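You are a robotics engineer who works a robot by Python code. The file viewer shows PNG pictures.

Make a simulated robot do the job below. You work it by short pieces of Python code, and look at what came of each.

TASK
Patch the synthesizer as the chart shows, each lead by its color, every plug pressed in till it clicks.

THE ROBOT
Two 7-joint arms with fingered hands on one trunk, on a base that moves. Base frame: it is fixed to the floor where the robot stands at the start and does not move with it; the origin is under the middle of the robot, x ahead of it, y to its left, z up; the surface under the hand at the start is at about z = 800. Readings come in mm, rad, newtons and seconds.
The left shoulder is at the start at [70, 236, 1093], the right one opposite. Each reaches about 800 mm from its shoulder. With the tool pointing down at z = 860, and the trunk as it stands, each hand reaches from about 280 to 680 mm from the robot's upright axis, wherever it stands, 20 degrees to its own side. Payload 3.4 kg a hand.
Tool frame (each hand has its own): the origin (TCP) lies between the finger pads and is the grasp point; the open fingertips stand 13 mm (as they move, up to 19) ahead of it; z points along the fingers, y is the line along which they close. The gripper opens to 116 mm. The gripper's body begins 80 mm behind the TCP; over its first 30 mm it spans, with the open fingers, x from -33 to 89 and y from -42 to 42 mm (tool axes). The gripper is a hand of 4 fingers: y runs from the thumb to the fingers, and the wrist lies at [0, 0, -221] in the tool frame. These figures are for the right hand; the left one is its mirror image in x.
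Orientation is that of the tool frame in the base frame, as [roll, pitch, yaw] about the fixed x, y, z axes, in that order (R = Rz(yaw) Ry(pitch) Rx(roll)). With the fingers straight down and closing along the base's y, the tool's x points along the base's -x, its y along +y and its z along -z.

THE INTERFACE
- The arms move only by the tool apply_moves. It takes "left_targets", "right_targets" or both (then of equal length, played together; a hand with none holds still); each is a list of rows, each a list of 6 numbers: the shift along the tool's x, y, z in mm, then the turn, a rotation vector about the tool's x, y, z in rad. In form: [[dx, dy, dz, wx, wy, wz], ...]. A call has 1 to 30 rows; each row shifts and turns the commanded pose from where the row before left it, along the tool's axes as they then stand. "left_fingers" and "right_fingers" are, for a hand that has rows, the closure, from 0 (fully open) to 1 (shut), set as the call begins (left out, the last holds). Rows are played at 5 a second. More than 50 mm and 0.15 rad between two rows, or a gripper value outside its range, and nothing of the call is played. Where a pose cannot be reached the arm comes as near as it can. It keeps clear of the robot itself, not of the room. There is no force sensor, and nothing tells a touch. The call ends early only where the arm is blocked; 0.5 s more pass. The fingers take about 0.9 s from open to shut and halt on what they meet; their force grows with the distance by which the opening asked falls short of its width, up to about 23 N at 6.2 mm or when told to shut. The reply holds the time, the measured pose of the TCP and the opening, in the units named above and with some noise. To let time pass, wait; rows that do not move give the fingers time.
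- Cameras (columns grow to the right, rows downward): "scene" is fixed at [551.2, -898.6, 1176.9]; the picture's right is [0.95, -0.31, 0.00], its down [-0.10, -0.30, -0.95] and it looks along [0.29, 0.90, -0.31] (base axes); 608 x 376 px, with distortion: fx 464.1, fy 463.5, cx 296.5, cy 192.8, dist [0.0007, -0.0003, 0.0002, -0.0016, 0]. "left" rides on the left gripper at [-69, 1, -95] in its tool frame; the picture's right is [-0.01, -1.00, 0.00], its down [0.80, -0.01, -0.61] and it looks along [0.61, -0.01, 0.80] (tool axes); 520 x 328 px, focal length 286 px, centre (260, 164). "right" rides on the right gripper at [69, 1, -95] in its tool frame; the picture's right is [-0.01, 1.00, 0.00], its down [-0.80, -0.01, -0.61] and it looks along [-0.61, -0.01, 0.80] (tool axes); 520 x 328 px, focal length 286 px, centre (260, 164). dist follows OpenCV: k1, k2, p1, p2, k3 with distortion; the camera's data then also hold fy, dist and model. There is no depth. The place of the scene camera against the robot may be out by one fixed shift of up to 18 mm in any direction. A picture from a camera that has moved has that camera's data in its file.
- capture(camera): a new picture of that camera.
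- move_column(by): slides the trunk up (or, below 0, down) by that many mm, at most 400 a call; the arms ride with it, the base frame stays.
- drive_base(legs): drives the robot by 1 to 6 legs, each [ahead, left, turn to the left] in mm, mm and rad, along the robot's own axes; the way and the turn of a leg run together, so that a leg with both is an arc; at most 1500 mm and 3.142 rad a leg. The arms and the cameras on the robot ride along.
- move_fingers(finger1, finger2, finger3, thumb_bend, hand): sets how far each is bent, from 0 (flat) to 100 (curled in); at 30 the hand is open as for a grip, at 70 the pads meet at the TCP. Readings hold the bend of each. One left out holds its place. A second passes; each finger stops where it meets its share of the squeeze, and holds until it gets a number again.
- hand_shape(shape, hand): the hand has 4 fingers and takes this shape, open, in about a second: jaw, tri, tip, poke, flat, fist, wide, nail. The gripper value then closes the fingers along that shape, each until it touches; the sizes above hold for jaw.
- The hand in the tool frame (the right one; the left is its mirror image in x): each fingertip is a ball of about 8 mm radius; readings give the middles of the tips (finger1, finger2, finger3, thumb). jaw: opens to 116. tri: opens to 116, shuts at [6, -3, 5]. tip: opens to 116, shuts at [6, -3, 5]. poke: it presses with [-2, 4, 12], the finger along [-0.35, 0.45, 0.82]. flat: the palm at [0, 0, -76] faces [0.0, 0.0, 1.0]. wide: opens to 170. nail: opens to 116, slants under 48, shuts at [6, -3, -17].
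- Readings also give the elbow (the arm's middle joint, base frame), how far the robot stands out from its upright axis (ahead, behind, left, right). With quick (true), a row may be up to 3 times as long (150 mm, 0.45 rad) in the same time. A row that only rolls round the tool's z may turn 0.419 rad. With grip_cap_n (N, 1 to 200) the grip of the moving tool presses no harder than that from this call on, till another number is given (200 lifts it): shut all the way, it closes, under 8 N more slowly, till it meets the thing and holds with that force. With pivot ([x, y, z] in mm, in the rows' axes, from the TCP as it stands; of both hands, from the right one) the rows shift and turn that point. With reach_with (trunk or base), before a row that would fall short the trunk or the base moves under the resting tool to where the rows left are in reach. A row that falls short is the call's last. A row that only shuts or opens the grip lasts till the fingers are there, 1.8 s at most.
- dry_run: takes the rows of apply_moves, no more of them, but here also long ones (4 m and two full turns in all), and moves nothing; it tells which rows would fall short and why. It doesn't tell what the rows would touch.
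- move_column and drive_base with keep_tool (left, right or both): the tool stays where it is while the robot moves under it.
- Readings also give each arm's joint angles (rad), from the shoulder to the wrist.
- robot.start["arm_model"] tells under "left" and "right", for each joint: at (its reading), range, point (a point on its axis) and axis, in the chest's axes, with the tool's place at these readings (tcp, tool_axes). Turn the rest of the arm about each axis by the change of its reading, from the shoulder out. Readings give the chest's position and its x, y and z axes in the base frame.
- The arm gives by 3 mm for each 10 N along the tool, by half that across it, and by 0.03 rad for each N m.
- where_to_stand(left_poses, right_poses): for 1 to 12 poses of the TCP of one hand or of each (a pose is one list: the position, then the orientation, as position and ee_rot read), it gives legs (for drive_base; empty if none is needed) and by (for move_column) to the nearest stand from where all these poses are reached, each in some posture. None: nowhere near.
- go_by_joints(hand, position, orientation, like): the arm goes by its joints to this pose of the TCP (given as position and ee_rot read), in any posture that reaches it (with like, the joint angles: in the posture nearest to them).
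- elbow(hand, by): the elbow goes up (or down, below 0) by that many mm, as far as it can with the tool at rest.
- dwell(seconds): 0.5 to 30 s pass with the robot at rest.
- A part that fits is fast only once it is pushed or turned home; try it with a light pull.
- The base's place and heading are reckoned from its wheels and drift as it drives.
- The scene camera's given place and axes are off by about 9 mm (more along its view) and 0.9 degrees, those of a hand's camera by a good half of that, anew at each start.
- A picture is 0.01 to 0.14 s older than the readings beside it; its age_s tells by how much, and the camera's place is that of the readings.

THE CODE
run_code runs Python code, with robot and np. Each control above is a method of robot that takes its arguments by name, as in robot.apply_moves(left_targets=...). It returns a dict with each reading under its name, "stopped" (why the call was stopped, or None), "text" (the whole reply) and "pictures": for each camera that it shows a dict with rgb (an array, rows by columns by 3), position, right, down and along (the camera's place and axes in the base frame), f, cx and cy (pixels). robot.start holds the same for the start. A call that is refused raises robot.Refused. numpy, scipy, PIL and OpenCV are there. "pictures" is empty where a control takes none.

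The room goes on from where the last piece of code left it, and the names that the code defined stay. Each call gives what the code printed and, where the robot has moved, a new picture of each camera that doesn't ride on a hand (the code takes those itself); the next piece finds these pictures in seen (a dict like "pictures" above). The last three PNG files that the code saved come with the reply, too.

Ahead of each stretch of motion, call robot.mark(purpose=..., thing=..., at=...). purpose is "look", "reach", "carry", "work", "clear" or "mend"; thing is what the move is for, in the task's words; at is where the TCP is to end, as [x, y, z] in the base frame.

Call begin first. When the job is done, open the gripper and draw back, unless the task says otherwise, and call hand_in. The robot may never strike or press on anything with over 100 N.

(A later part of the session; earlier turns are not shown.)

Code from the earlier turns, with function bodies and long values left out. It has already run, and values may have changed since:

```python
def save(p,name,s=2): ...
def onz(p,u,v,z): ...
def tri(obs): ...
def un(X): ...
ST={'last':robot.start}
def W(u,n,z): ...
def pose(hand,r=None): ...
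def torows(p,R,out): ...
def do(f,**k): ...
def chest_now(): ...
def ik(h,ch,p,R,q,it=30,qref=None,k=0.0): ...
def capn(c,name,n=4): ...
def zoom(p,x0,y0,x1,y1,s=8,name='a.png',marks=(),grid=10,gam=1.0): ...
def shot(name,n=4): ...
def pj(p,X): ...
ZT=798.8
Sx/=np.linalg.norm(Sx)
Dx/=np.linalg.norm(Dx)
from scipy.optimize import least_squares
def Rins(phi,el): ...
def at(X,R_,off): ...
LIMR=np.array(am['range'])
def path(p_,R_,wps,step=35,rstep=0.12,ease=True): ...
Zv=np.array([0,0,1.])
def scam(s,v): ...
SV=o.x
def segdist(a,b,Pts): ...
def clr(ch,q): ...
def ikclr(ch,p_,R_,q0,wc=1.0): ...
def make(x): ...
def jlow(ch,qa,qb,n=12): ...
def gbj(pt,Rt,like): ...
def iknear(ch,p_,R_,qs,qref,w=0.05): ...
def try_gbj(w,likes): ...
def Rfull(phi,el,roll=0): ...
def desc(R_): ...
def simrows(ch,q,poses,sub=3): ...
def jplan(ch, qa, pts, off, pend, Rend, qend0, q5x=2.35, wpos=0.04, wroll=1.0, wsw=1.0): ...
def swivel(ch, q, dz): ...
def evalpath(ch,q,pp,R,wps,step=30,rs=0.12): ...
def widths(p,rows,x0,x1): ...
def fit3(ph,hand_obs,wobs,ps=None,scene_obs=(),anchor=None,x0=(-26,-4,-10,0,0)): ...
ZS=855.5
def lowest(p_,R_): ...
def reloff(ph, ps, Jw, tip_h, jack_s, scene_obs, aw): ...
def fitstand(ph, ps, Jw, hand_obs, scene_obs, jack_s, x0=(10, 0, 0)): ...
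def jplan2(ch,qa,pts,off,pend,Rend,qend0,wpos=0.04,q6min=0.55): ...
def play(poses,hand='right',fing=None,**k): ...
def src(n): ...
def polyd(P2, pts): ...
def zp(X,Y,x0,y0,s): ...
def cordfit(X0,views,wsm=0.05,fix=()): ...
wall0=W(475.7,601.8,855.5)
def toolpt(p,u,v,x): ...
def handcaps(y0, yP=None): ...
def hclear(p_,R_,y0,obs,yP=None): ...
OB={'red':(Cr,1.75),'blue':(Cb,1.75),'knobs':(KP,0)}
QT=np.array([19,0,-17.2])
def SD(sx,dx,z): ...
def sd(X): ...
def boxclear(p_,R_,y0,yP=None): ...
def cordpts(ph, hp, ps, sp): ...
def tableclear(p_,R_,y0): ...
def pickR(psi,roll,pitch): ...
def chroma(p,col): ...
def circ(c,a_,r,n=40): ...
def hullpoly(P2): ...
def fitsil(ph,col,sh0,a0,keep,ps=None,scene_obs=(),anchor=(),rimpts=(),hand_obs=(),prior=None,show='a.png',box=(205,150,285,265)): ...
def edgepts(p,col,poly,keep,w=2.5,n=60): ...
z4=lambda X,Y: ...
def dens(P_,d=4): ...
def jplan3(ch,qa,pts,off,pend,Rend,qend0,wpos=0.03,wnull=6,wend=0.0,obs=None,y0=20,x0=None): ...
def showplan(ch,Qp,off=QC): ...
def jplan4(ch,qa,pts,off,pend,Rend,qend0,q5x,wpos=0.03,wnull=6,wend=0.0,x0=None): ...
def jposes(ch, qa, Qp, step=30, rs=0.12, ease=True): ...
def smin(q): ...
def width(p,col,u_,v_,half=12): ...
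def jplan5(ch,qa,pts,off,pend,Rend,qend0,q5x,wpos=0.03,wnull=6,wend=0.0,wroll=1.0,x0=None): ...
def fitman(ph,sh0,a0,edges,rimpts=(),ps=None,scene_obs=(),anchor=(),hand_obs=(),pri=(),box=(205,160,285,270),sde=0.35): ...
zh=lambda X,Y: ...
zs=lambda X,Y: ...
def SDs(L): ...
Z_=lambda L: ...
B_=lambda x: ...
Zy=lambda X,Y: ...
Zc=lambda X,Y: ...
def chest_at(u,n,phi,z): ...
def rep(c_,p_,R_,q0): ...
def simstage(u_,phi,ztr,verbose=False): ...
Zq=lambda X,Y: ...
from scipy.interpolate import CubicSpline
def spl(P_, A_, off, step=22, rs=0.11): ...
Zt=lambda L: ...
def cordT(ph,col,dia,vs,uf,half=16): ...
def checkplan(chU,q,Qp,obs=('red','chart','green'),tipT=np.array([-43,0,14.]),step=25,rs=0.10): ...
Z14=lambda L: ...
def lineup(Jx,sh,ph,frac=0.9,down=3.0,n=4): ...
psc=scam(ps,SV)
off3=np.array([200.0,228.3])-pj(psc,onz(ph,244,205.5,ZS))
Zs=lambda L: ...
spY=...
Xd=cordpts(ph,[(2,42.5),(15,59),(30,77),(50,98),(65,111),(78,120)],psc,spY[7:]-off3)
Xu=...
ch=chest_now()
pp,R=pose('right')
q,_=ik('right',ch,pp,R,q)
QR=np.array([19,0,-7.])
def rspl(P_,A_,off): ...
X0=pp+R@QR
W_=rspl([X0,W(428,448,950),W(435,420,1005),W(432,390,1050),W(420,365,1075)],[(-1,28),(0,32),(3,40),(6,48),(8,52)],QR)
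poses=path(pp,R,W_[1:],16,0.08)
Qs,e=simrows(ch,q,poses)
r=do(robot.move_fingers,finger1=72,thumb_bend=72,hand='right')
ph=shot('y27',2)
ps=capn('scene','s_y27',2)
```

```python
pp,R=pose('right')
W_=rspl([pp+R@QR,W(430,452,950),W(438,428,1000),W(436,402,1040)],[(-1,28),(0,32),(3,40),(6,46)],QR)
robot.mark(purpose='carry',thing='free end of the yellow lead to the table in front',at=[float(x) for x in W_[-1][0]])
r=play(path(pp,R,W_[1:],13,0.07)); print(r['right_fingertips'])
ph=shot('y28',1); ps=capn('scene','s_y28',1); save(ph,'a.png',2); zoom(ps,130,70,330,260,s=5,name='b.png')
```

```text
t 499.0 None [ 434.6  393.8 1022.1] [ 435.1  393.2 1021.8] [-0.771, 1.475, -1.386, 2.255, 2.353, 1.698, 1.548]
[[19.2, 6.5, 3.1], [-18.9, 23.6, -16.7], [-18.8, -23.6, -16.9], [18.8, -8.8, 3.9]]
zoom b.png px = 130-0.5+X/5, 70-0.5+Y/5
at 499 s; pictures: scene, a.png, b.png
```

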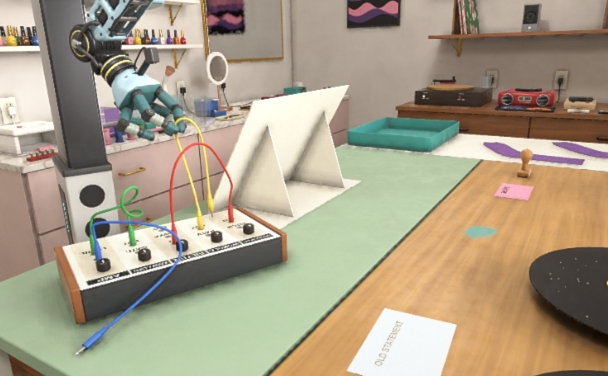

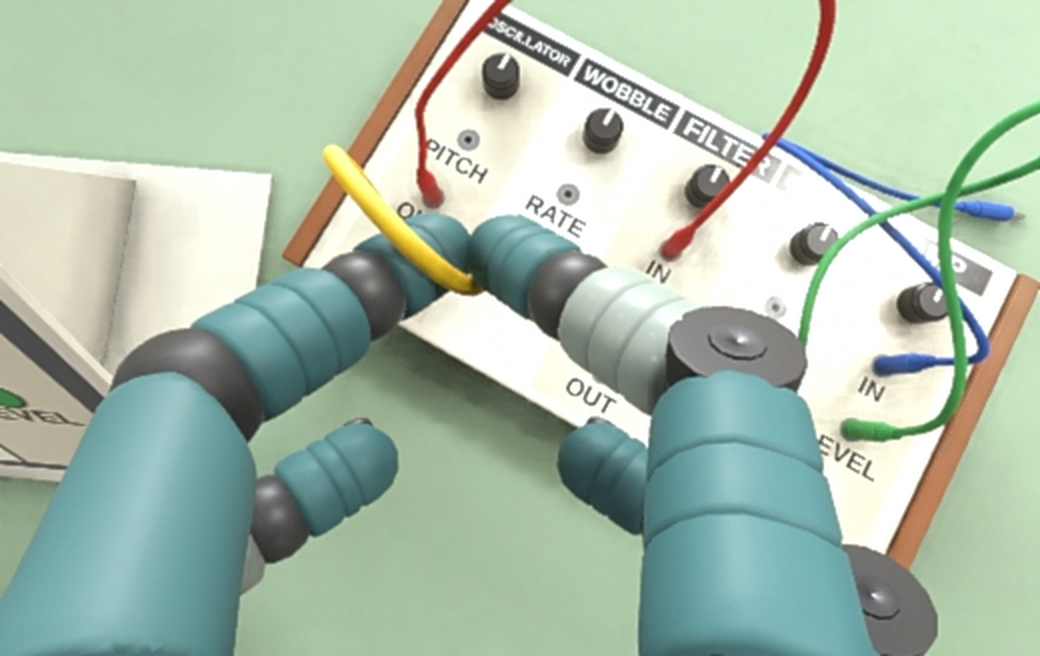

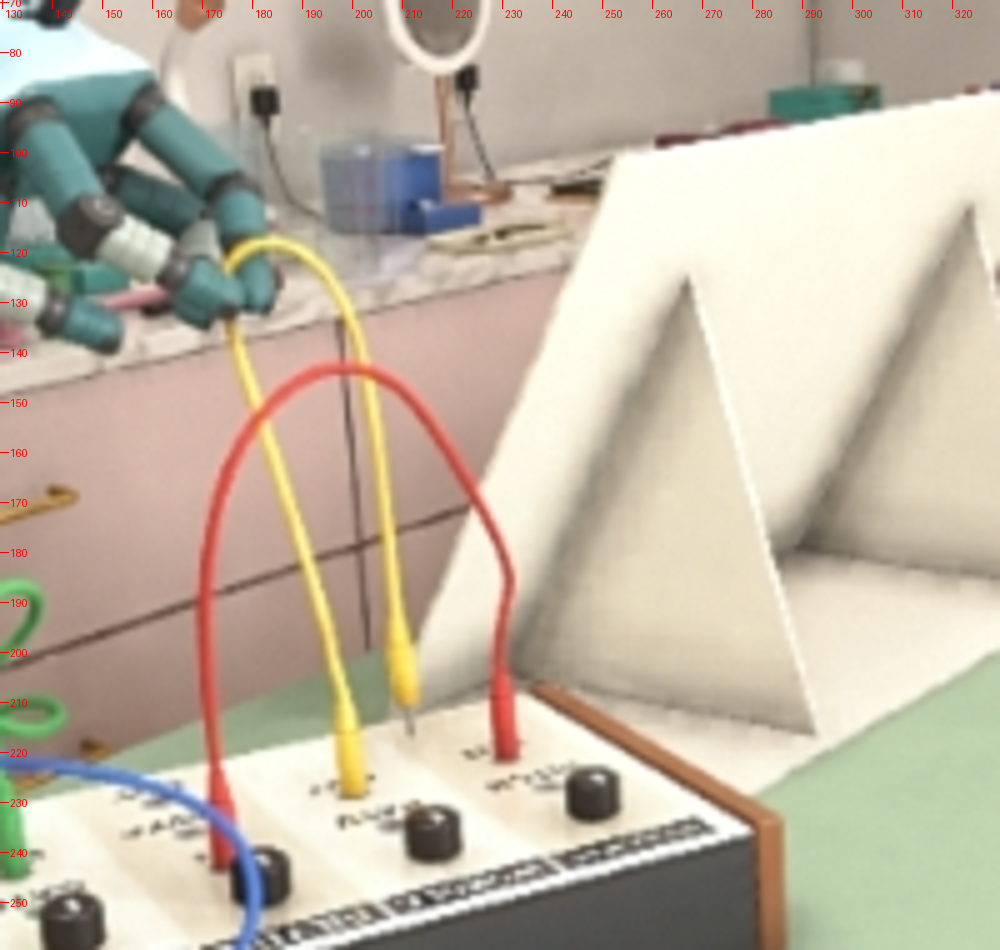

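```python
ch=chest_now(); q=np.array(ST['last']['right_joint angles']); pp,R=pose('right'); q,_=ik('right',ch,pp,R,q)
psc=scam(ps,SV); print('A tip if on panel',un(onz(psc,211.5-off3[0],216.5-off3[1],ZS)).round(0))
W_=rspl([pp+R@QR,W(425,368,1048),W(410,333,1036),W(405,320,1005)],[(6,46),(18,47),(32,46),(38,43)],QR)
poses=path(pp,R,W_[1:],11,0.06); Qs,e=simrows(ch,q,poses); print(len(poses),e,Qs[-1].round(2),np.minimum(Qs-LIMR[:,0],LIMR[:,1]-Qs).min(0).round(2))
robot.mark(purpose='carry',thing='free end of the yellow lead to the table in front',at=[float(x) for x in W_[-1][0]])
r=play(poses); print(r['right_fingertips'])
ph=shot('y29',1); ps=capn('scene','s_y29',1); save(ph,'a.png',2); zoom(ps,60,70,260,260,s=5,name='b.png')
```

```text
A tip if on panel [480. 430. 856.]
12 0.00019075192426076912 [-0.83  1.12 -1.53  1.76  1.85  1.75  1.29] [0.29 1.09 1.03 0.26 0.54 0.24 1.47]
t 503.1 None [399.6 313.4 986.3] [400.2 313.8 986.3] [-0.838, 1.117, -1.52, 1.758, 1.847, 1.749, 1.299]
[[18.7, 10.4, 5.1], [-18.9, 23.6, -16.7], [-18.8, -23.6, -16.9], [18.8, -8.8, 3.9]]
zoom b.png px = 60-0.5+X/5, 70-0.5+Y/5
at 504 s; pictures: scene, a.png, b.png
```

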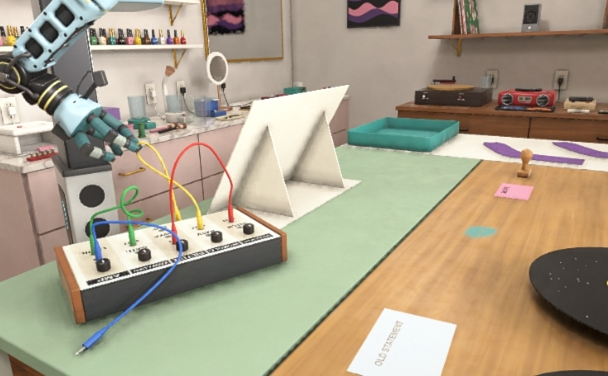

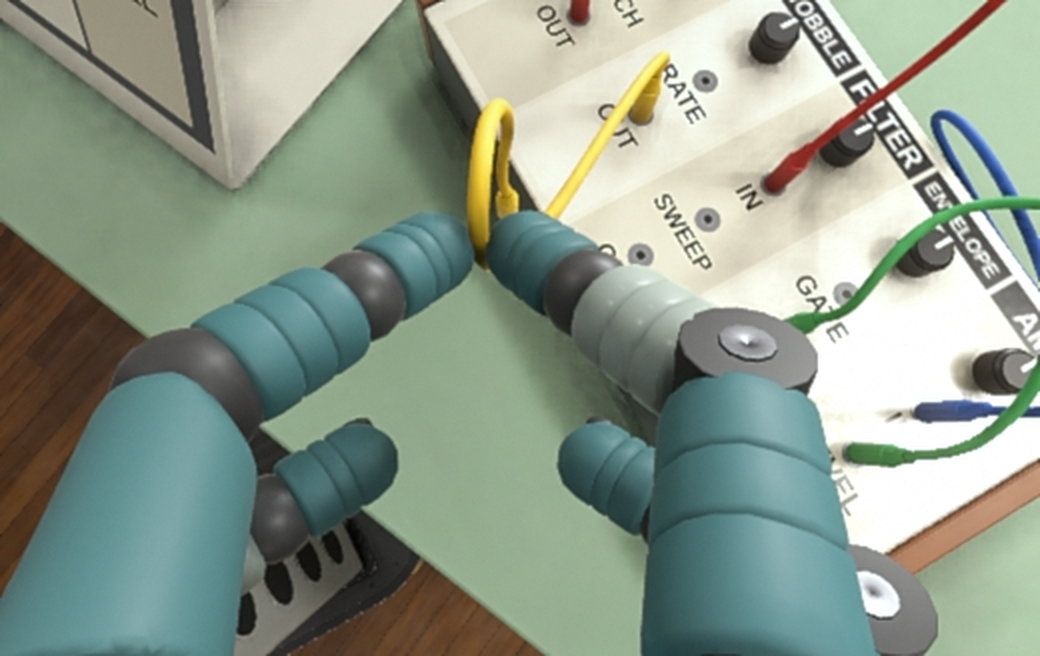

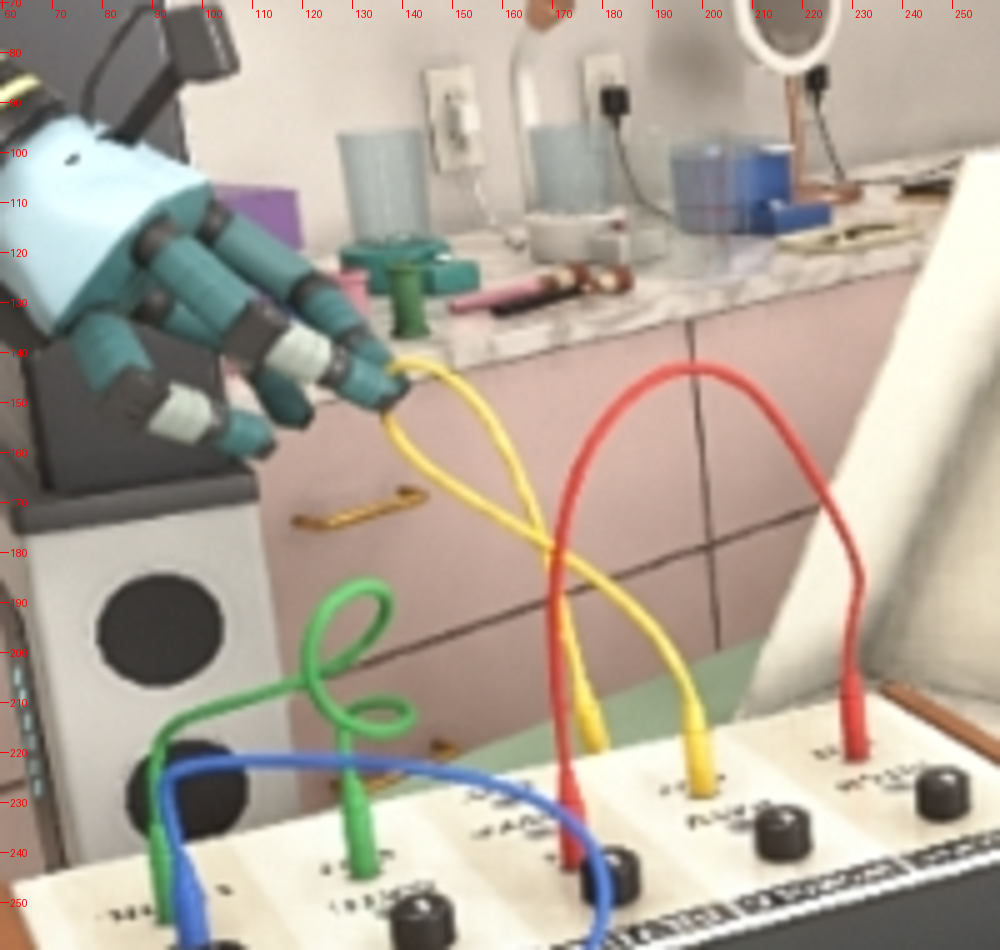

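```python
ph=shot('y29',2); ps=capn('scene','s_y29',3); psc=scam(ps,SV)
zoom(ph,215,35,345,135,s=8,name='a.png',grid=10); zoom(ps,160,185,210,235,s=14,name='b.png',grid=5)
print('Ya base',un(onz(ph,320.5,58,ZS)),'sweep',un(onz(ph,354,109.5,ZS)),'fout',un(onz(ph,320,127.5,ZS)))
print('front edge',sd(onz(ph,240,60,ZS)),sd(onz(ph,265,100,ZS)))
X,e=tri([(ph,253,98),(psc,*(np.array([177.3,212.3])-off3))]); print(un(X),sd(X),e)
```

```text
zoom a.png px = 215-0.5+X/8, 35-0.5+Y/8
zoom b.png px = 160-0.5+X/14, 185-0.5+Y/14
Ya base [421.6  452.72 855.5 ] sweep [367.74 429.49 855.5 ] fout [382.87 396.65 855.5 ]
front edge [ -77.3 -180.9  855.5] [-123.5 -179.   855.5]
[444.53 378.19 866.59] [-121.9 -190.   866.6] [array([0.5, 1.4]), array([ 0.6, -0.4])]
at 504 s; pictures: a.png, b.png
```

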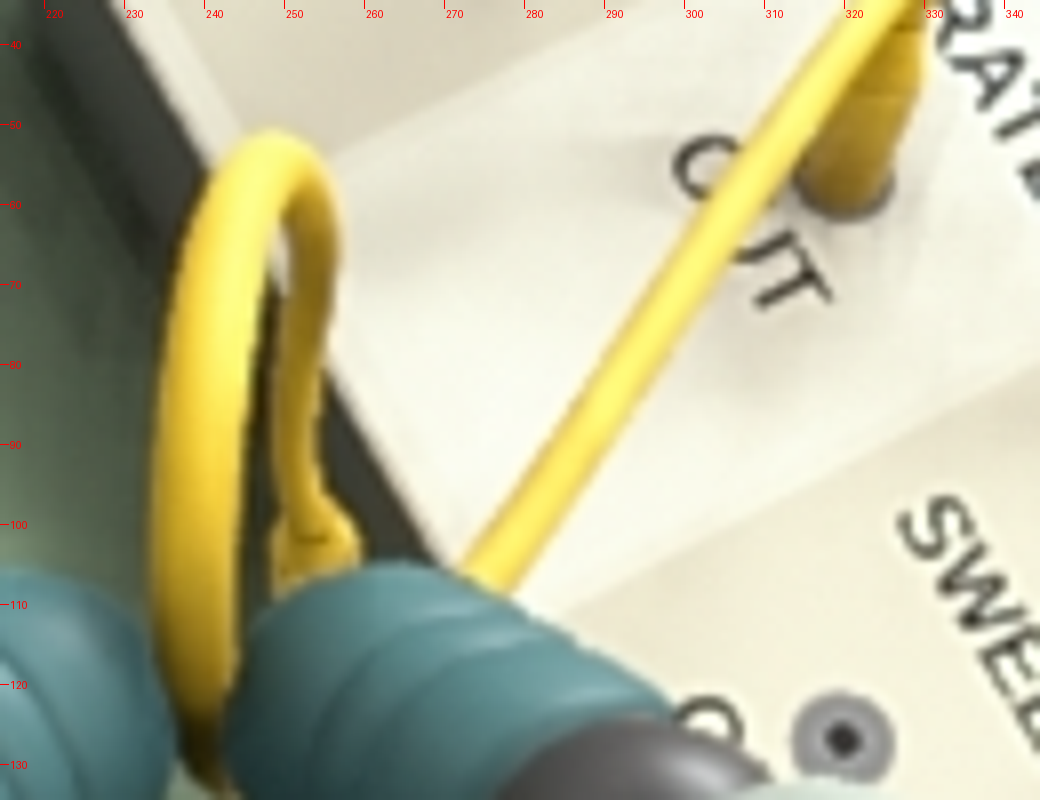

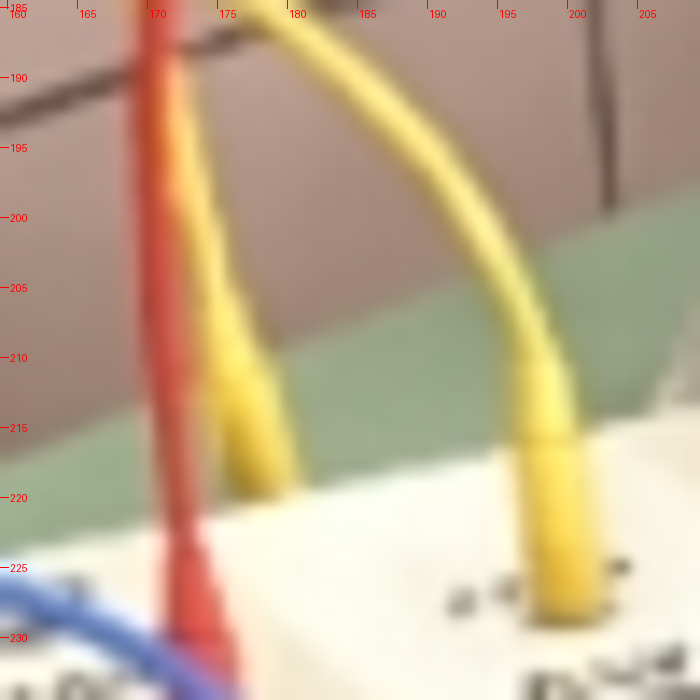

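```python
ch=chest_now(); q=np.array(ST['last']['right_joint angles']); pp,R=pose('right'); q,_=ik('right',ch,pp,R,q)
QW=np.array([19,0.8,3.])
X0=pp+R@QW; print(un(X0))
W_=rspl([X0,X0+W(3,8,25),X0+W(8,28,48)],[(38,43),(36,43),(32,44)],QW)
poses=path(pp,R,W_[1:],8,0.06)
robot.mark(purpose='carry',thing='free plug of the yellow lead to the panel front',at=[float(x) for x in W_[-1][0]])
r=play(poses); print(r['right_fingertips'])
ph=shot('y30',1); ps=capn('scene','s_y30',1); psc=scam(ps,SV); zoom(ph,160,0,400,180,s=4,name='a.png'); zoom(ps,110,90,260,260,s=6,name='b.png')
```

```text
[408.24 325.93 998.13]
t 506.4 None [ 410.   339.5 1033.1] [ 408.8  340.5 1034.5] [-0.888, 1.304, -1.515, 2.0, 1.888, 1.805, 1.33]
[[20.2, 7.3, 3.7], [-18.9, 23.6, -16.7], [-18.8, -23.6, -16.9], [19.2, -6.6, 4.5]]
zoom a.png px = 160-0.5+X/4, 0-0.5+Y/4
zoom b.png px = 110-0.5+X/6, 90-0.5+Y/6
at 507 s; pictures: scene, a.png, b.png
```

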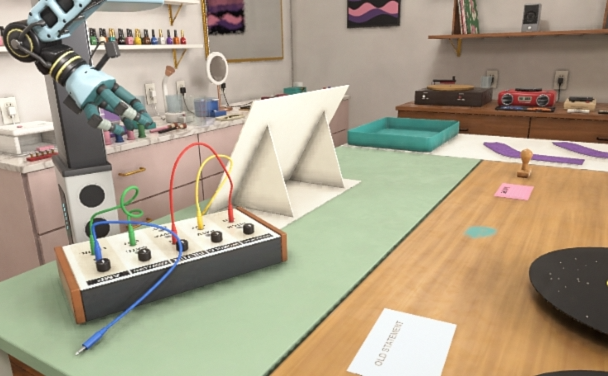

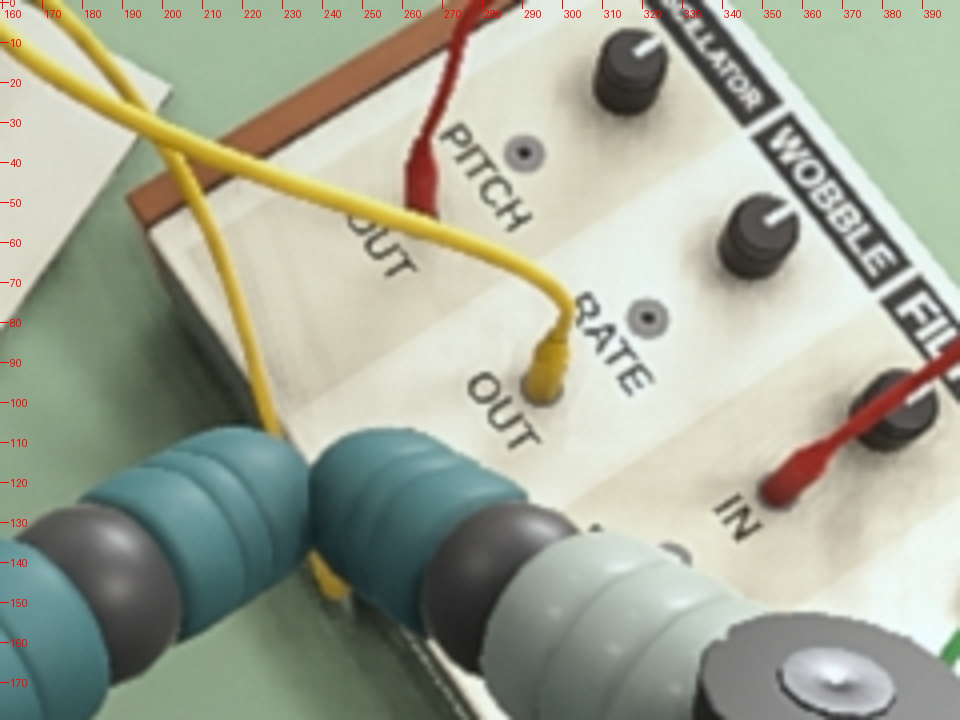

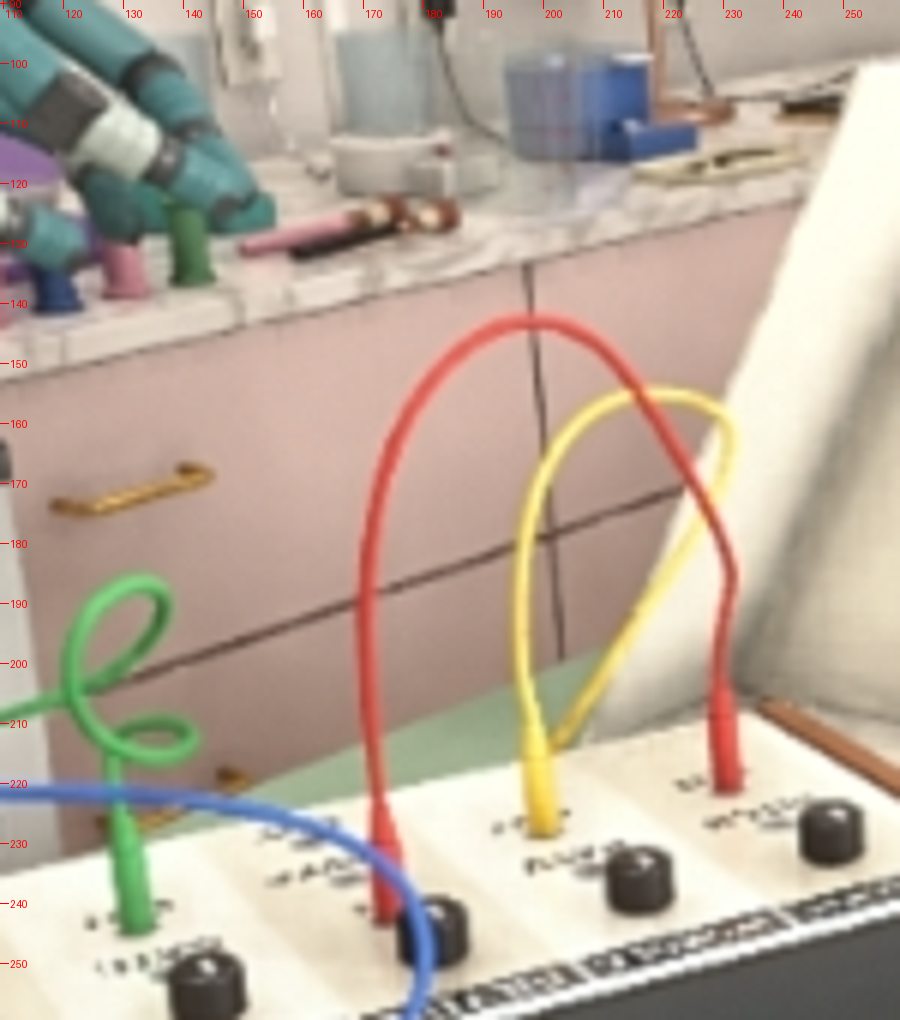

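```python
ph=shot('y31'); s=capn('scene','s_y31'); save(ph,'a.png'); save(s,'b.png'); pl=capn('left','l_y31'); save(pl,'c.png')
r=ST['last']; print(r['text'])
```

```text
t: 506.4
left_position: [931.7, 856.5, 1430.1]
left_ee_rot: [-3.119, 1.419, 2.943]
left_finger_gap: 115.7
left_shape: jaw
left_bend: [30.0, 30.0, 30.0, 30.0]
left_fingertips: [[-18.5, 65.3, 4.9], [19.8, 65.9, 4.6], [18.9, -66.2, 4.8], [-18.6, -65.4, 5.3]]
left_joint angles: [1.29, 1.728, -1.173, 2.084, -1.056, 0.257, -1.99]
left_elbow: [416.1, 911.0, 1439.6]
right_position: [532.3, -5.8, 1033.1]
right_ee_rot: [3.136, -0.806, -0.321]
right_finger_gap: 0.0
right_shape: fingers
right_bend: [71.0, 62.0, 62.0, 72.0]
right_fingertips: [[20.2, 7.3, 3.7], [-18.9, 23.6, -16.7], [-18.8, -23.6, -16.9], [19.2, -6.6, 4.5]]
right_joint angles: [-0.888, 1.304, -1.515, 2.0, 1.888, 1.805, 1.33]
right_elbow: [601.1, -77.2, 1356.0]
right joints allow a turn about the tool's z of: [1.571, -4.363]
trunk travel left (down, up): [-928.0, 12.0]
robot x, y, heading: [487.8, 401.6, 0.257]
stands out: [592.0, 263.0, 572.0, 557.0]
chest position: [487.1, 401.8, 1421.1]
chest axes: [[0.9682, 0.2501, -0.0002], [-0.2501, 0.9682, -0.0002], [0.0002, 0.0003, 1.0]]
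at 507 s; pictures: a.png, b.png, c.png
```

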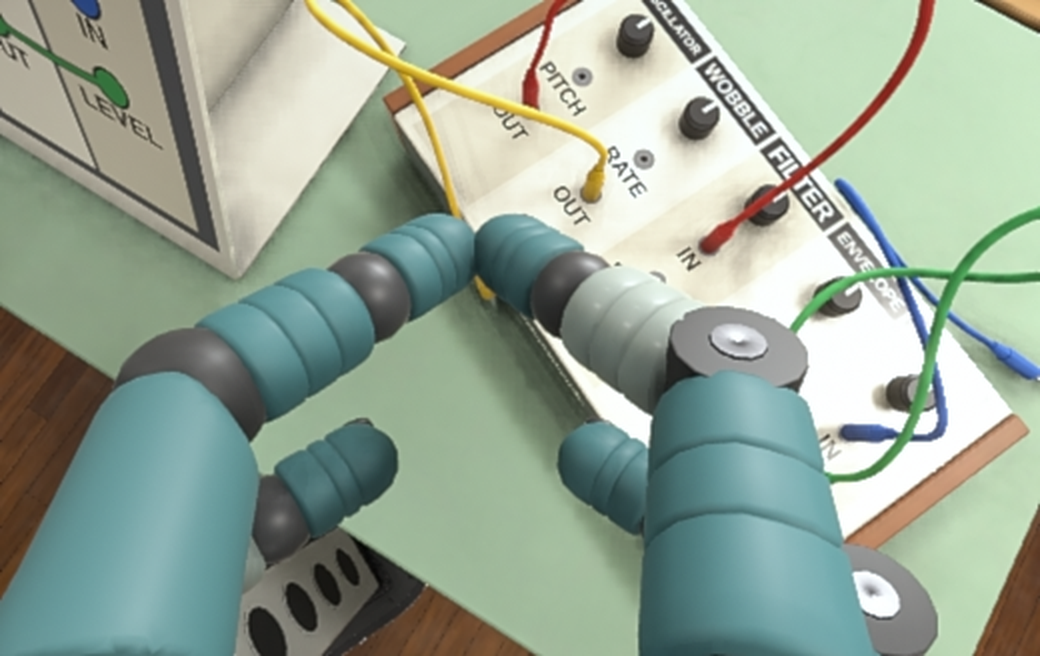

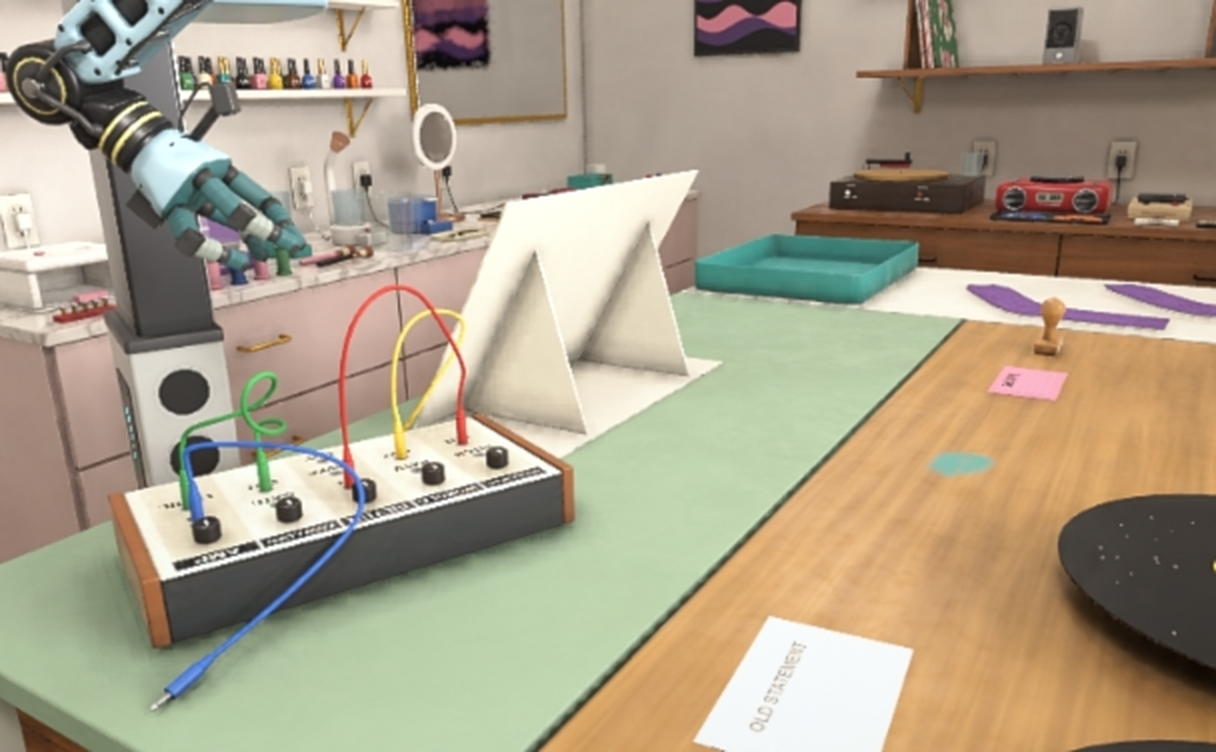

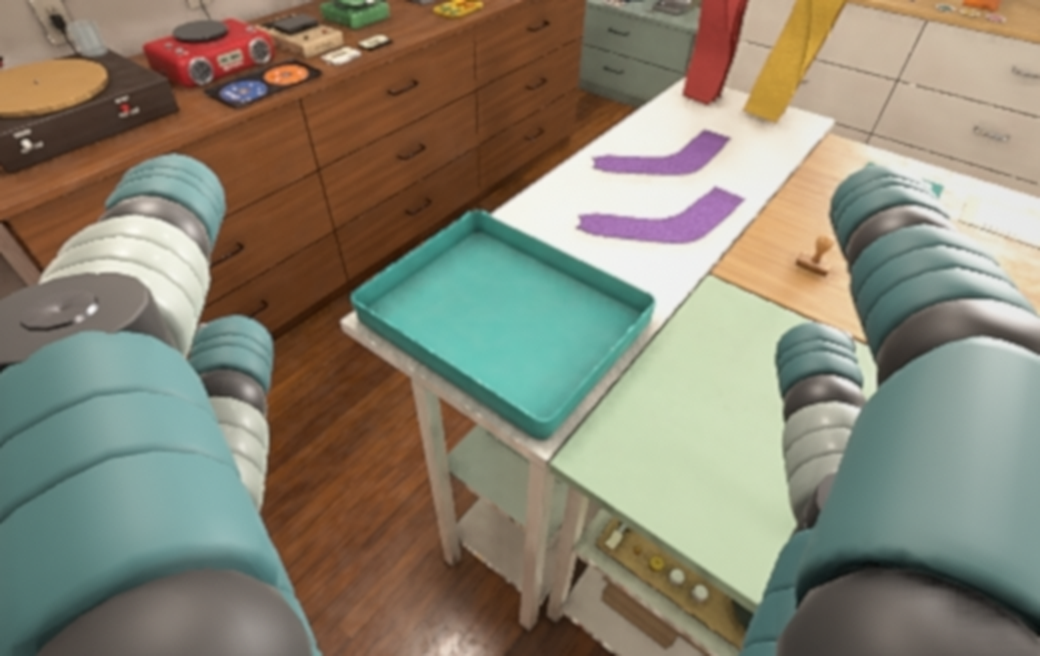

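```python
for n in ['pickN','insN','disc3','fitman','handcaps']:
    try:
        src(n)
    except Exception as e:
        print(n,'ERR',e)
zoom(ph,190,90,290,190,9,'a.png',gam=0.7); zoom(s,170,130,260,240,8,'b.png',gam=0.8)
print('ZT',ZT,'wall0',un(wall0),'Sx',un(Sx),'Dx',un(Dx), 'SV',SV)
```

```text
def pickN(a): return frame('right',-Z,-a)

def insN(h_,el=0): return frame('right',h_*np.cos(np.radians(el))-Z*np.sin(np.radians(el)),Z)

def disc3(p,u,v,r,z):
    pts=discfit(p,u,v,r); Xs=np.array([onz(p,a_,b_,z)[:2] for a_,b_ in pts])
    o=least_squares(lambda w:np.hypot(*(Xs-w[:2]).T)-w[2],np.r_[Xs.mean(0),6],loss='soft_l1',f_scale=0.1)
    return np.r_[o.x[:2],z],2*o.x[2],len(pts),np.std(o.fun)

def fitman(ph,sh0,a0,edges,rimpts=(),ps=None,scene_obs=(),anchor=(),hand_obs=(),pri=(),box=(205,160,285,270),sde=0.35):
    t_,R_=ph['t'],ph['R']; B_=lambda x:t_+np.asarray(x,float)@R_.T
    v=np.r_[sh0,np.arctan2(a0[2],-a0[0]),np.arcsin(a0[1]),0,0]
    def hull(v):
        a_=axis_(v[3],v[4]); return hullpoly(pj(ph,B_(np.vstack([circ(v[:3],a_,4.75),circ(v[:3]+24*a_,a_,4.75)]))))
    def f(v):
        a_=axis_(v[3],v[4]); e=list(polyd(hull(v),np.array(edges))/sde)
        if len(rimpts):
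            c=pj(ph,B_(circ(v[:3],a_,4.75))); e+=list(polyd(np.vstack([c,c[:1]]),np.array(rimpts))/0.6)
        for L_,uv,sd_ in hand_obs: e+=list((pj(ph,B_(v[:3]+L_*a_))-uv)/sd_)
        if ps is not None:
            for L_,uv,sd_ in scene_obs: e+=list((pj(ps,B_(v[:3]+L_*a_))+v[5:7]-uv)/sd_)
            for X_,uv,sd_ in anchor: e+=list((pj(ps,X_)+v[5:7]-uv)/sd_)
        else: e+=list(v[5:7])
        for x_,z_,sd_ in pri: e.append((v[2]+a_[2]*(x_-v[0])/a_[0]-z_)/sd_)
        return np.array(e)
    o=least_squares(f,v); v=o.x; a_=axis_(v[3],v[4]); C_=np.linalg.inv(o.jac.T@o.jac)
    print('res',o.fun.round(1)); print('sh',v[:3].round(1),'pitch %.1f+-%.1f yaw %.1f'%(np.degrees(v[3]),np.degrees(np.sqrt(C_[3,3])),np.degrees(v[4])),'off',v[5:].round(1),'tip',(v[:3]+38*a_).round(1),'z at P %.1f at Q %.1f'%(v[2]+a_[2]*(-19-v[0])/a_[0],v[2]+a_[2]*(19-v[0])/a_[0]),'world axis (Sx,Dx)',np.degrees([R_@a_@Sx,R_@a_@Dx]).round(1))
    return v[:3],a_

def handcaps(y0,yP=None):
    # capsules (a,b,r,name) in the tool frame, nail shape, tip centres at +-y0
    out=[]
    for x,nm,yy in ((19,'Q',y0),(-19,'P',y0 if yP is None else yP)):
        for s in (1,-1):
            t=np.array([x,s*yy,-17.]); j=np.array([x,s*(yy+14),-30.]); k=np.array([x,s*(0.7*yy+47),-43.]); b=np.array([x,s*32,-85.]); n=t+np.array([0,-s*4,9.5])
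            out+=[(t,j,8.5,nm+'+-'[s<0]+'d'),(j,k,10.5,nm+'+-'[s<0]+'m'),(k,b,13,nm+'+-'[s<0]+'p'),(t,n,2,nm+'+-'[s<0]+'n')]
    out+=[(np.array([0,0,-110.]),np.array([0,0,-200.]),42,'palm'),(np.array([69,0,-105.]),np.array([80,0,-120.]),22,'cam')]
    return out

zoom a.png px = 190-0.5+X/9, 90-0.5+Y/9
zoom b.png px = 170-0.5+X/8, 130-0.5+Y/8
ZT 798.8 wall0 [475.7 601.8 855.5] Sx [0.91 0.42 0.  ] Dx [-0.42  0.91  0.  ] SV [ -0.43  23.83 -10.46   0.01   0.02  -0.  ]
at 507 s; pictures: a.png, b.png
```

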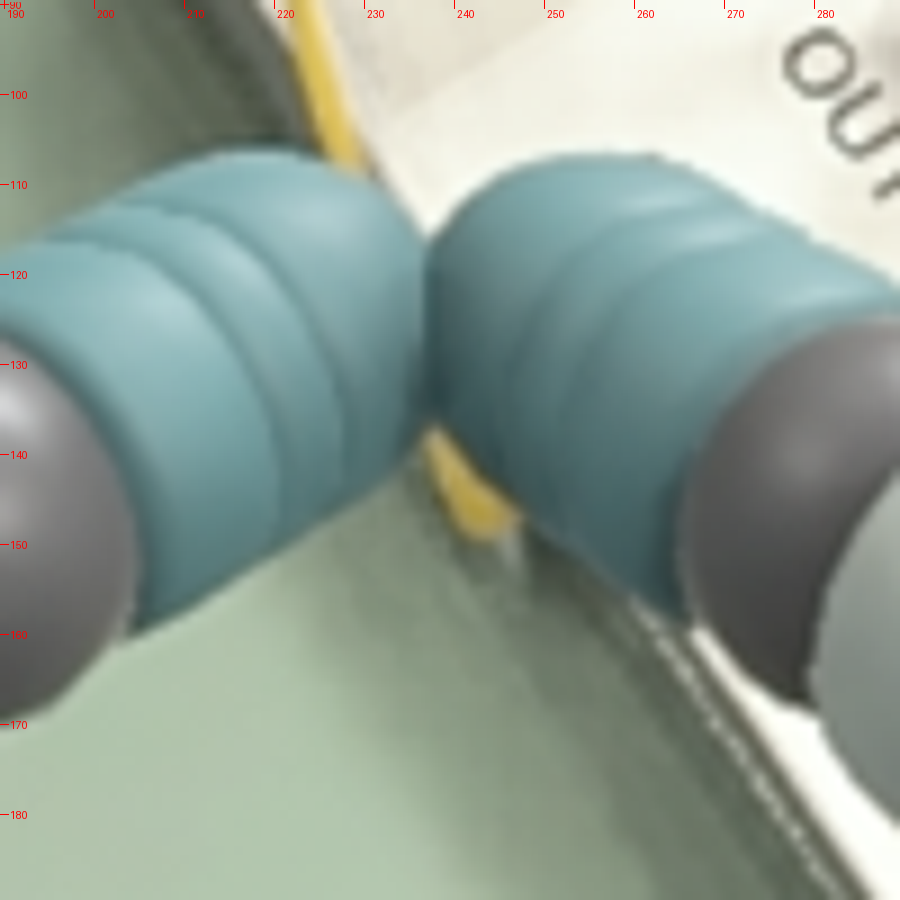

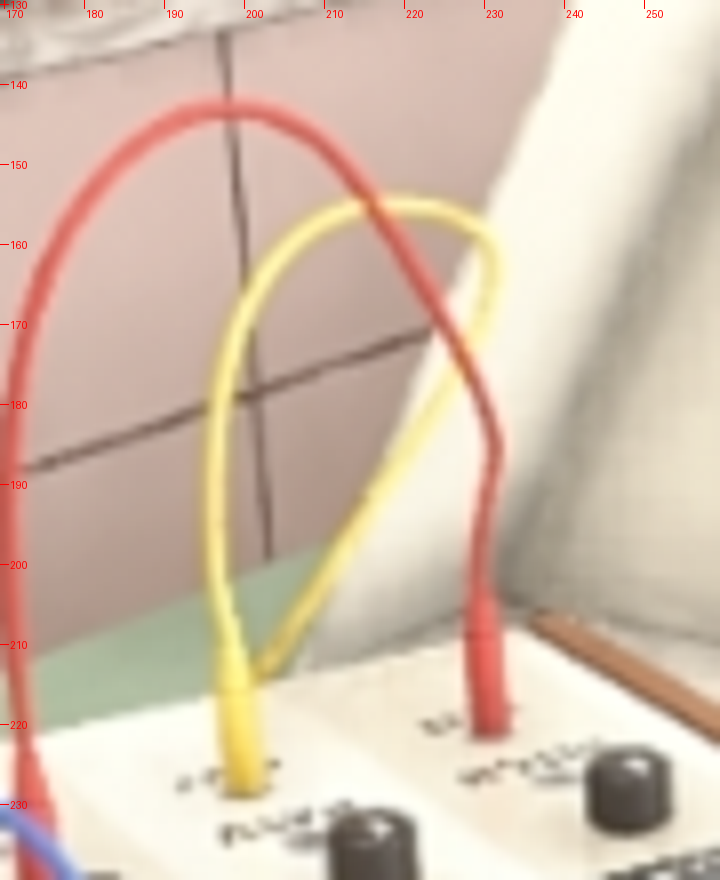

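```python
ps=scam(s,SV)
tip=onz(ph,247.5,153.5,ZT+2); print('tip',un(tip).round(1),sd(tip))
# wall top edge and bottom edge
for uv in [(222,97),(236,116),(267,161),(285,188)]:
    print('top',sd(onz(ph,*uv,853)))
for uv in [(249,156),(262,175),(272,189)]:
    print('bot',sd(onz(ph,*uv,ZT)))
zoom(ph,140,0,320,130,6,'a.png',gam=0.8)
sp=np.array([(202,213),(206,207.5),(211,199),(216,190.5),(221,182.5),(226,175),(230,167),(231.3,162),(229.5,158),(224,155.5),(217,155),(211,157),(205,162),(200,170),(197,181),(196.3,192),(197,203),(199,213)])
print(pj(ps,W(423,454,853)), pj(ps,tip))
```

```text
tip [440.  379.3 800.8] [-125.6 -187.1  800.8]
top [ -66.3 -179.7  853. ]
top [ -93.  -178.5  853. ]
top [-152.9 -177.8  853. ]
top [-187.2 -178.   853. ]
bot [-129.  -187.1  798.8]
bot [-158.1 -186.7  798.8]
bot [-179.4 -186.   798.8]
zoom a.png px = 140-0.5+X/6, 0-0.5+Y/6
[196.42 229.29] [176.96 244.03]
at 507 s; pictures: a.png
```

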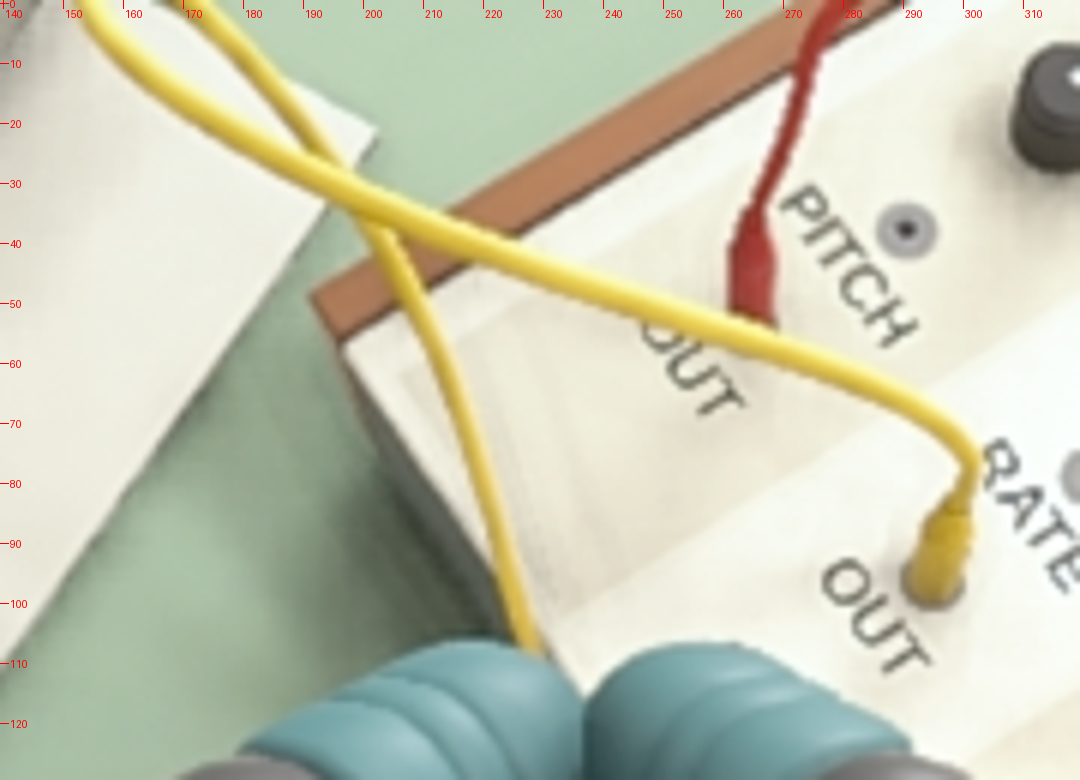

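```python
hp=[(227.5,107),(223.5,95),(219.5,80),(214,63),(207.5,47),(200,35.5),(190,22),(180,10),(172,1)]
def cordpts2(ph,hp,ps,sp,z0=880,off=(0,0)):
    out=[]; sp=np.array(sp)
    for u_,v_ in hp:
        zs=np.arange(800,1030,1.0); ds=[np.abs(polyd(sp,[pj(ps,onz(ph,u_,v_,z))+np.array(off)]))[0] for z in zs]
        i=int(np.argmin(ds)); out.append(onz(ph,u_,v_,zs[i])); print((u_,v_),un(out[-1]).round(1),sd(out[-1]),round(ds[i],2),(pj(ps,out[-1])+off).round(1))
    return np.array(out)
cA=cordpts2(ph,hp,ps,[(190,228),(196,220.5)]+[tuple(x) for x in sp[:8]],off=(3.1,0.6))
hp2=[(153,0),(165,14),(185,27),(205,36.5),(230,45.5),(260,54),(285,63),(298,71),(301,78)]
cB=cordpts2(ph,hp2,ps,sp[7:],off=(3.1,0.6))
print(un(ph['position']),sd(ph['position']))
```

```text
(227.5, 107) [478.5 403.7 856. ] [ -80.4 -181.1  856. ] 0.23 [200.9 214. ]
(223.5, 95) [486.1 409.8 867. ] [ -70.9 -178.7  867. ] 0.1 [205.5 208. ]
(219.5, 80) [493.3 416.9 882. ] [ -61.5 -175.3  882. ] 0.14 [210.1 200.2]
(214, 63) [501.7 423.8 897. ] [ -51.  -172.5  897. ] 0.13 [215.2 192.2]
(207.5, 47) [509.8 429.  910. ] [ -41.4 -171.2  910. ] 0.13 [219.6 185. ]
(200, 35.5) [517.2 431.  919. ] [ -33.8 -172.5  919. ] 0.18 [222.6 179.7]
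(190, 22) [526.8 433.1 928. ] [ -24.3 -174.6  928. ] 0.01 [226.4 174.2]
(180, 10) [534.6 433.7 937. ] [ -16.9 -177.3  937. ] 0.09 [229.  168.8]
(172, 1) [540.  433.6 944. ] [ -12.  -179.7  944. ] 0.05 [230.5 164.7]
(153, 0) [552.  425.3 946. ] [  -4.6 -192.3  946. ] 0.01 [231.3 161.9]
(165, 14) [524.6 412.5 964. ] [ -34.9 -192.4  964. ] 0.07 [216.2 155.2]
(185, 27) [507.1 412.1 963. ] [ -50.9 -185.4  963. ] 0.31 [209.9 157.5]
(205, 36.5) [492.8 415.3 959. ] [ -62.6 -176.5  959. ] 0.16 [206.  161.4]
(230, 45.5) [475.3 421.3 954. ] [ -75.9 -163.8  954. ] 0.23 [202.  166.4]
(260, 54) [455.2 431.7 945. ] [ -89.8 -145.9  945. ] 0.06 [198.7 174.4]
(285, 63) [437.4 442.7 931. ] [-101.4 -128.5  931. ] 0.03 [196.8 185.2]
(298, 71) [427.  450.8 914. ] [-107.5 -116.7  914. ] 0.12 [196.7 196.6]
(301, 78) [423.2 454.8 897. ] [-109.2 -111.6  897. ] 0.05 [197.7 206.7]
[ 394.65  331.05 1153.46] [-187.  -211.9 1153.5]
at 507 s; pictures: none, as the robot has not moved
```

```python
WALL=dict(front=-178.5,top=853.)
def boxclear2(p_,R_,y0,yP=None,all_=False):
    res=[]
    for a,b,r,n in handcaps(y0,yP):
        X=p_+(a+np.linspace(0,1,6)[:,None]*(b-a))@R_.T; Y=X-wall0
        d=np.stack([np.maximum(np.maximum(Y@Sx-12.5,-341-Y@Sx),0),np.maximum(np.maximum(Y@Dx-5,WALL['front']-Y@Dx),0),np.maximum(X[:,2]-WALL['top'],0)],1)
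        res.append((round(float(np.linalg.norm(d,axis=1).min()-r),1),n))
    res.sort(); return res[:3] if all_ else res[0]
YA=dens(np.vstack([tip,cA]),1.0)
OB['yel']=(dens(np.vstack([cA[3:],cB,W(423,454,855)])),2.1)
def gpose(sv,al,ro,YA=YA,a=None):
    i=int(round(50+sv)); X=YA[i]
    if a is None: a=YA[max(i-45,0)]-YA[i+5]; a/=np.linalg.norm(a)
    z0=-Zv-a*(-Zv@a); z0/=np.linalg.norm(z0); y0=np.cross(a,z0); y0*=np.sign(y0@Dx)
    z1=np.cos(np.radians(ro))*z0+np.sin(np.radians(ro))*y0
    al=np.radians(al); xt=-np.cos(al)*a+np.sin(al)*z1; zt=np.cos(al)*z1+np.sin(al)*a
    R_=np.column_stack([xt,np.cross(zt,xt),zt]); return at(X,R_,QT)
for sv in (28,32,36,40):
  for al in (28,35):
    for ro in (30,45,60,75):
        p_,R_=gpose(sv,al,ro)
        print(sv,al,ro,'z',round((p_+R_@QT)[2]),desc(R_).round(0),boxclear2(p_,R_,10,8),boxclear2(p_,R_,17),hclear(p_,R_,17,{k:OB[k] for k in ('yel',)}))
```

```text
28 28 30 z 861 [ -1.  58. -38.] (-1.2, 'P+d') (-7.4, 'P+d') {'yel': (np.float64(-6.1), 'cam')}
28 28 45 z 861 [-18.  50. -44.] (-2.0, 'Q-n') (-0.1, 'P+d') {'yel': (np.float64(0.9), 'cam')}
28 28 60 z 861 [-31.  40. -47.] (-2.8, 'Q-d') (-2.0, 'Q-n') {'yel': (np.float64(8.5), 'cam')}
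28 28 75 z 861 [-42.  30. -46.] (-5.4, 'Q-d') (-4.8, 'Q-d') {'yel': (np.float64(12.8), 'cam')}
28 35 30 z 861 [-11.  64. -46.] (-1.0, 'Q+n') (-4.1, 'P+d') {'yel': (np.float64(-17.5), 'cam')}
28 35 45 z 861 [-26.  54. -51.] (-2.0, 'Q-n') (1.8, 'Q-n') {'yel': (np.float64(-10.0), 'cam')}
28 35 60 z 861 [-38.  45. -51.] (-2.8, 'Q-d') (-2.0, 'Q-n') {'yel': (np.float64(-3.8), 'cam')}
28 35 75 z 861 [-48.  35. -49.] (-5.4, 'Q-d') (-4.8, 'Q-d') {'yel': (np.float64(-0.3), 'cam')}
32 28 30 z 864 [ -2.  58. -38.] (-0.9, 'Q-n') (-6.7, 'P+d') {'yel': (np.float64(-8.3), 'cam')}
32 28 45 z 864 [-19.  50. -45.] (-1.3, 'Q-n') (-0.3, 'P+d') {'yel': (np.float64(-1.2), 'cam')}
32 28 60 z 864 [-32.  40. -47.] (-1.7, 'Q-d') (-2.0, 'Q-n') {'yel': (np.float64(6.1), 'cam')}
32 28 75 z 864 [-43.  30. -46.] (-3.6, 'Q-d') (-5.6, 'Q-d') {'yel': (np.float64(10.3), 'cam')}
32 35 30 z 864 [-11.  64. -46.] (-0.6, 'Q-n') (-2.6, 'P+d') {'yel': (np.float64(-19.4), 'cam')}
32 35 45 z 864 [-27.  54. -51.] (-1.8, 'Q-n') (1.1, 'Q-n') {'yel': (np.float64(-11.6), 'cam')}
32 35 60 z 864 [-39.  45. -52.] (-1.7, 'Q-d') (-2.0, 'Q-n') {'yel': (np.float64(-5.7), 'cam')}
32 35 75 z 864 [-49.  35. -49.] (-3.6, 'Q-d') (-5.6, 'Q-d') {'yel': (np.float64(-2.4), 'cam')}
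36 28 30 z 867 [ -2.  58. -37.] (-0.0, 'P+d') (-5.1, 'P+d') {'yel': (np.float64(-10.0), 'cam')}
36 28 45 z 867 [-19.  49. -44.] (1.7, 'Q-n') (-0.2, 'Q-n') {'yel': (np.float64(-3.2), 'cam')}
36 28 60 z 867 [-32.  40. -46.] (0.5, 'Q-d') (-1.6, 'Q-n') {'yel': (np.float64(3.8), 'cam')}
36 28 75 z 867 [-44.  30. -46.] (-0.9, 'Q-d') (-4.7, 'Q-d') {'yel': (np.float64(7.7), 'cam')}
36 35 30 z 867 [-11.  63. -45.] (1.3, 'Q-n') (-0.5, 'P+d') {'yel': (np.float64(-20.8), 'cam')}
36 35 45 z 867 [-27.  54. -50.] (1.2, 'Q-n') (0.3, 'Q-n') {'yel': (np.float64(-13.3), 'cam')}
36 35 60 z 867 [-39.  45. -51.] (0.4, 'Q-d') (-2.0, 'Q-n') {'yel': (np.float64(-7.8), 'cam')}
36 35 75 z 867 [-50.  35. -49.] (-0.9, 'Q-d') (-4.7, 'Q-d') {'yel': (np.float64(-4.7), 'cam')}
40 28 30 z 870 [ -2.  58. -36.] (0.6, 'P+d') (-2.4, 'P+d') {'yel': (np.float64(-11.3), 'cam')}
40 28 45 z 870 [-19.  49. -43.] (4.9, 'P+d') (1.7, 'P+d') {'yel': (np.float64(-5.3), 'cam')}
40 28 60 z 870 [-33.  40. -45.] (3.3, 'Q-d') (0.9, 'Q-d') {'yel': (np.float64(1.5), 'cam')}
40 28 75 z 870 [-44.  31. -45.] (2.4, 'Q-d') (-1.8, 'Q-d') {'yel': (np.float64(5.1), 'cam')}
40 35 30 z 870 [-11.  63. -44.] (4.4, 'P+d') (0.7, 'P+n') {'yel': (np.float64(-21.7), 'cam')}
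40 35 45 z 870 [-28.  54. -49.] (4.5, 'Q-n') (1.7, 'Q-n') {'yel': (np.float64(-15.0), 'cam')}
40 35 60 z 870 [-40.  45. -50.] (3.3, 'Q-d') (0.9, 'Q-d') {'yel': (np.float64(-9.8), 'cam')}
40 35 75 z 870 [-50.  35. -48.] (2.4, 'Q-d') (-1.8, 'Q-d') {'yel': (np.float64(-7.0), 'cam')}
at 507 s; pictures: none, as the robot has not moved
```

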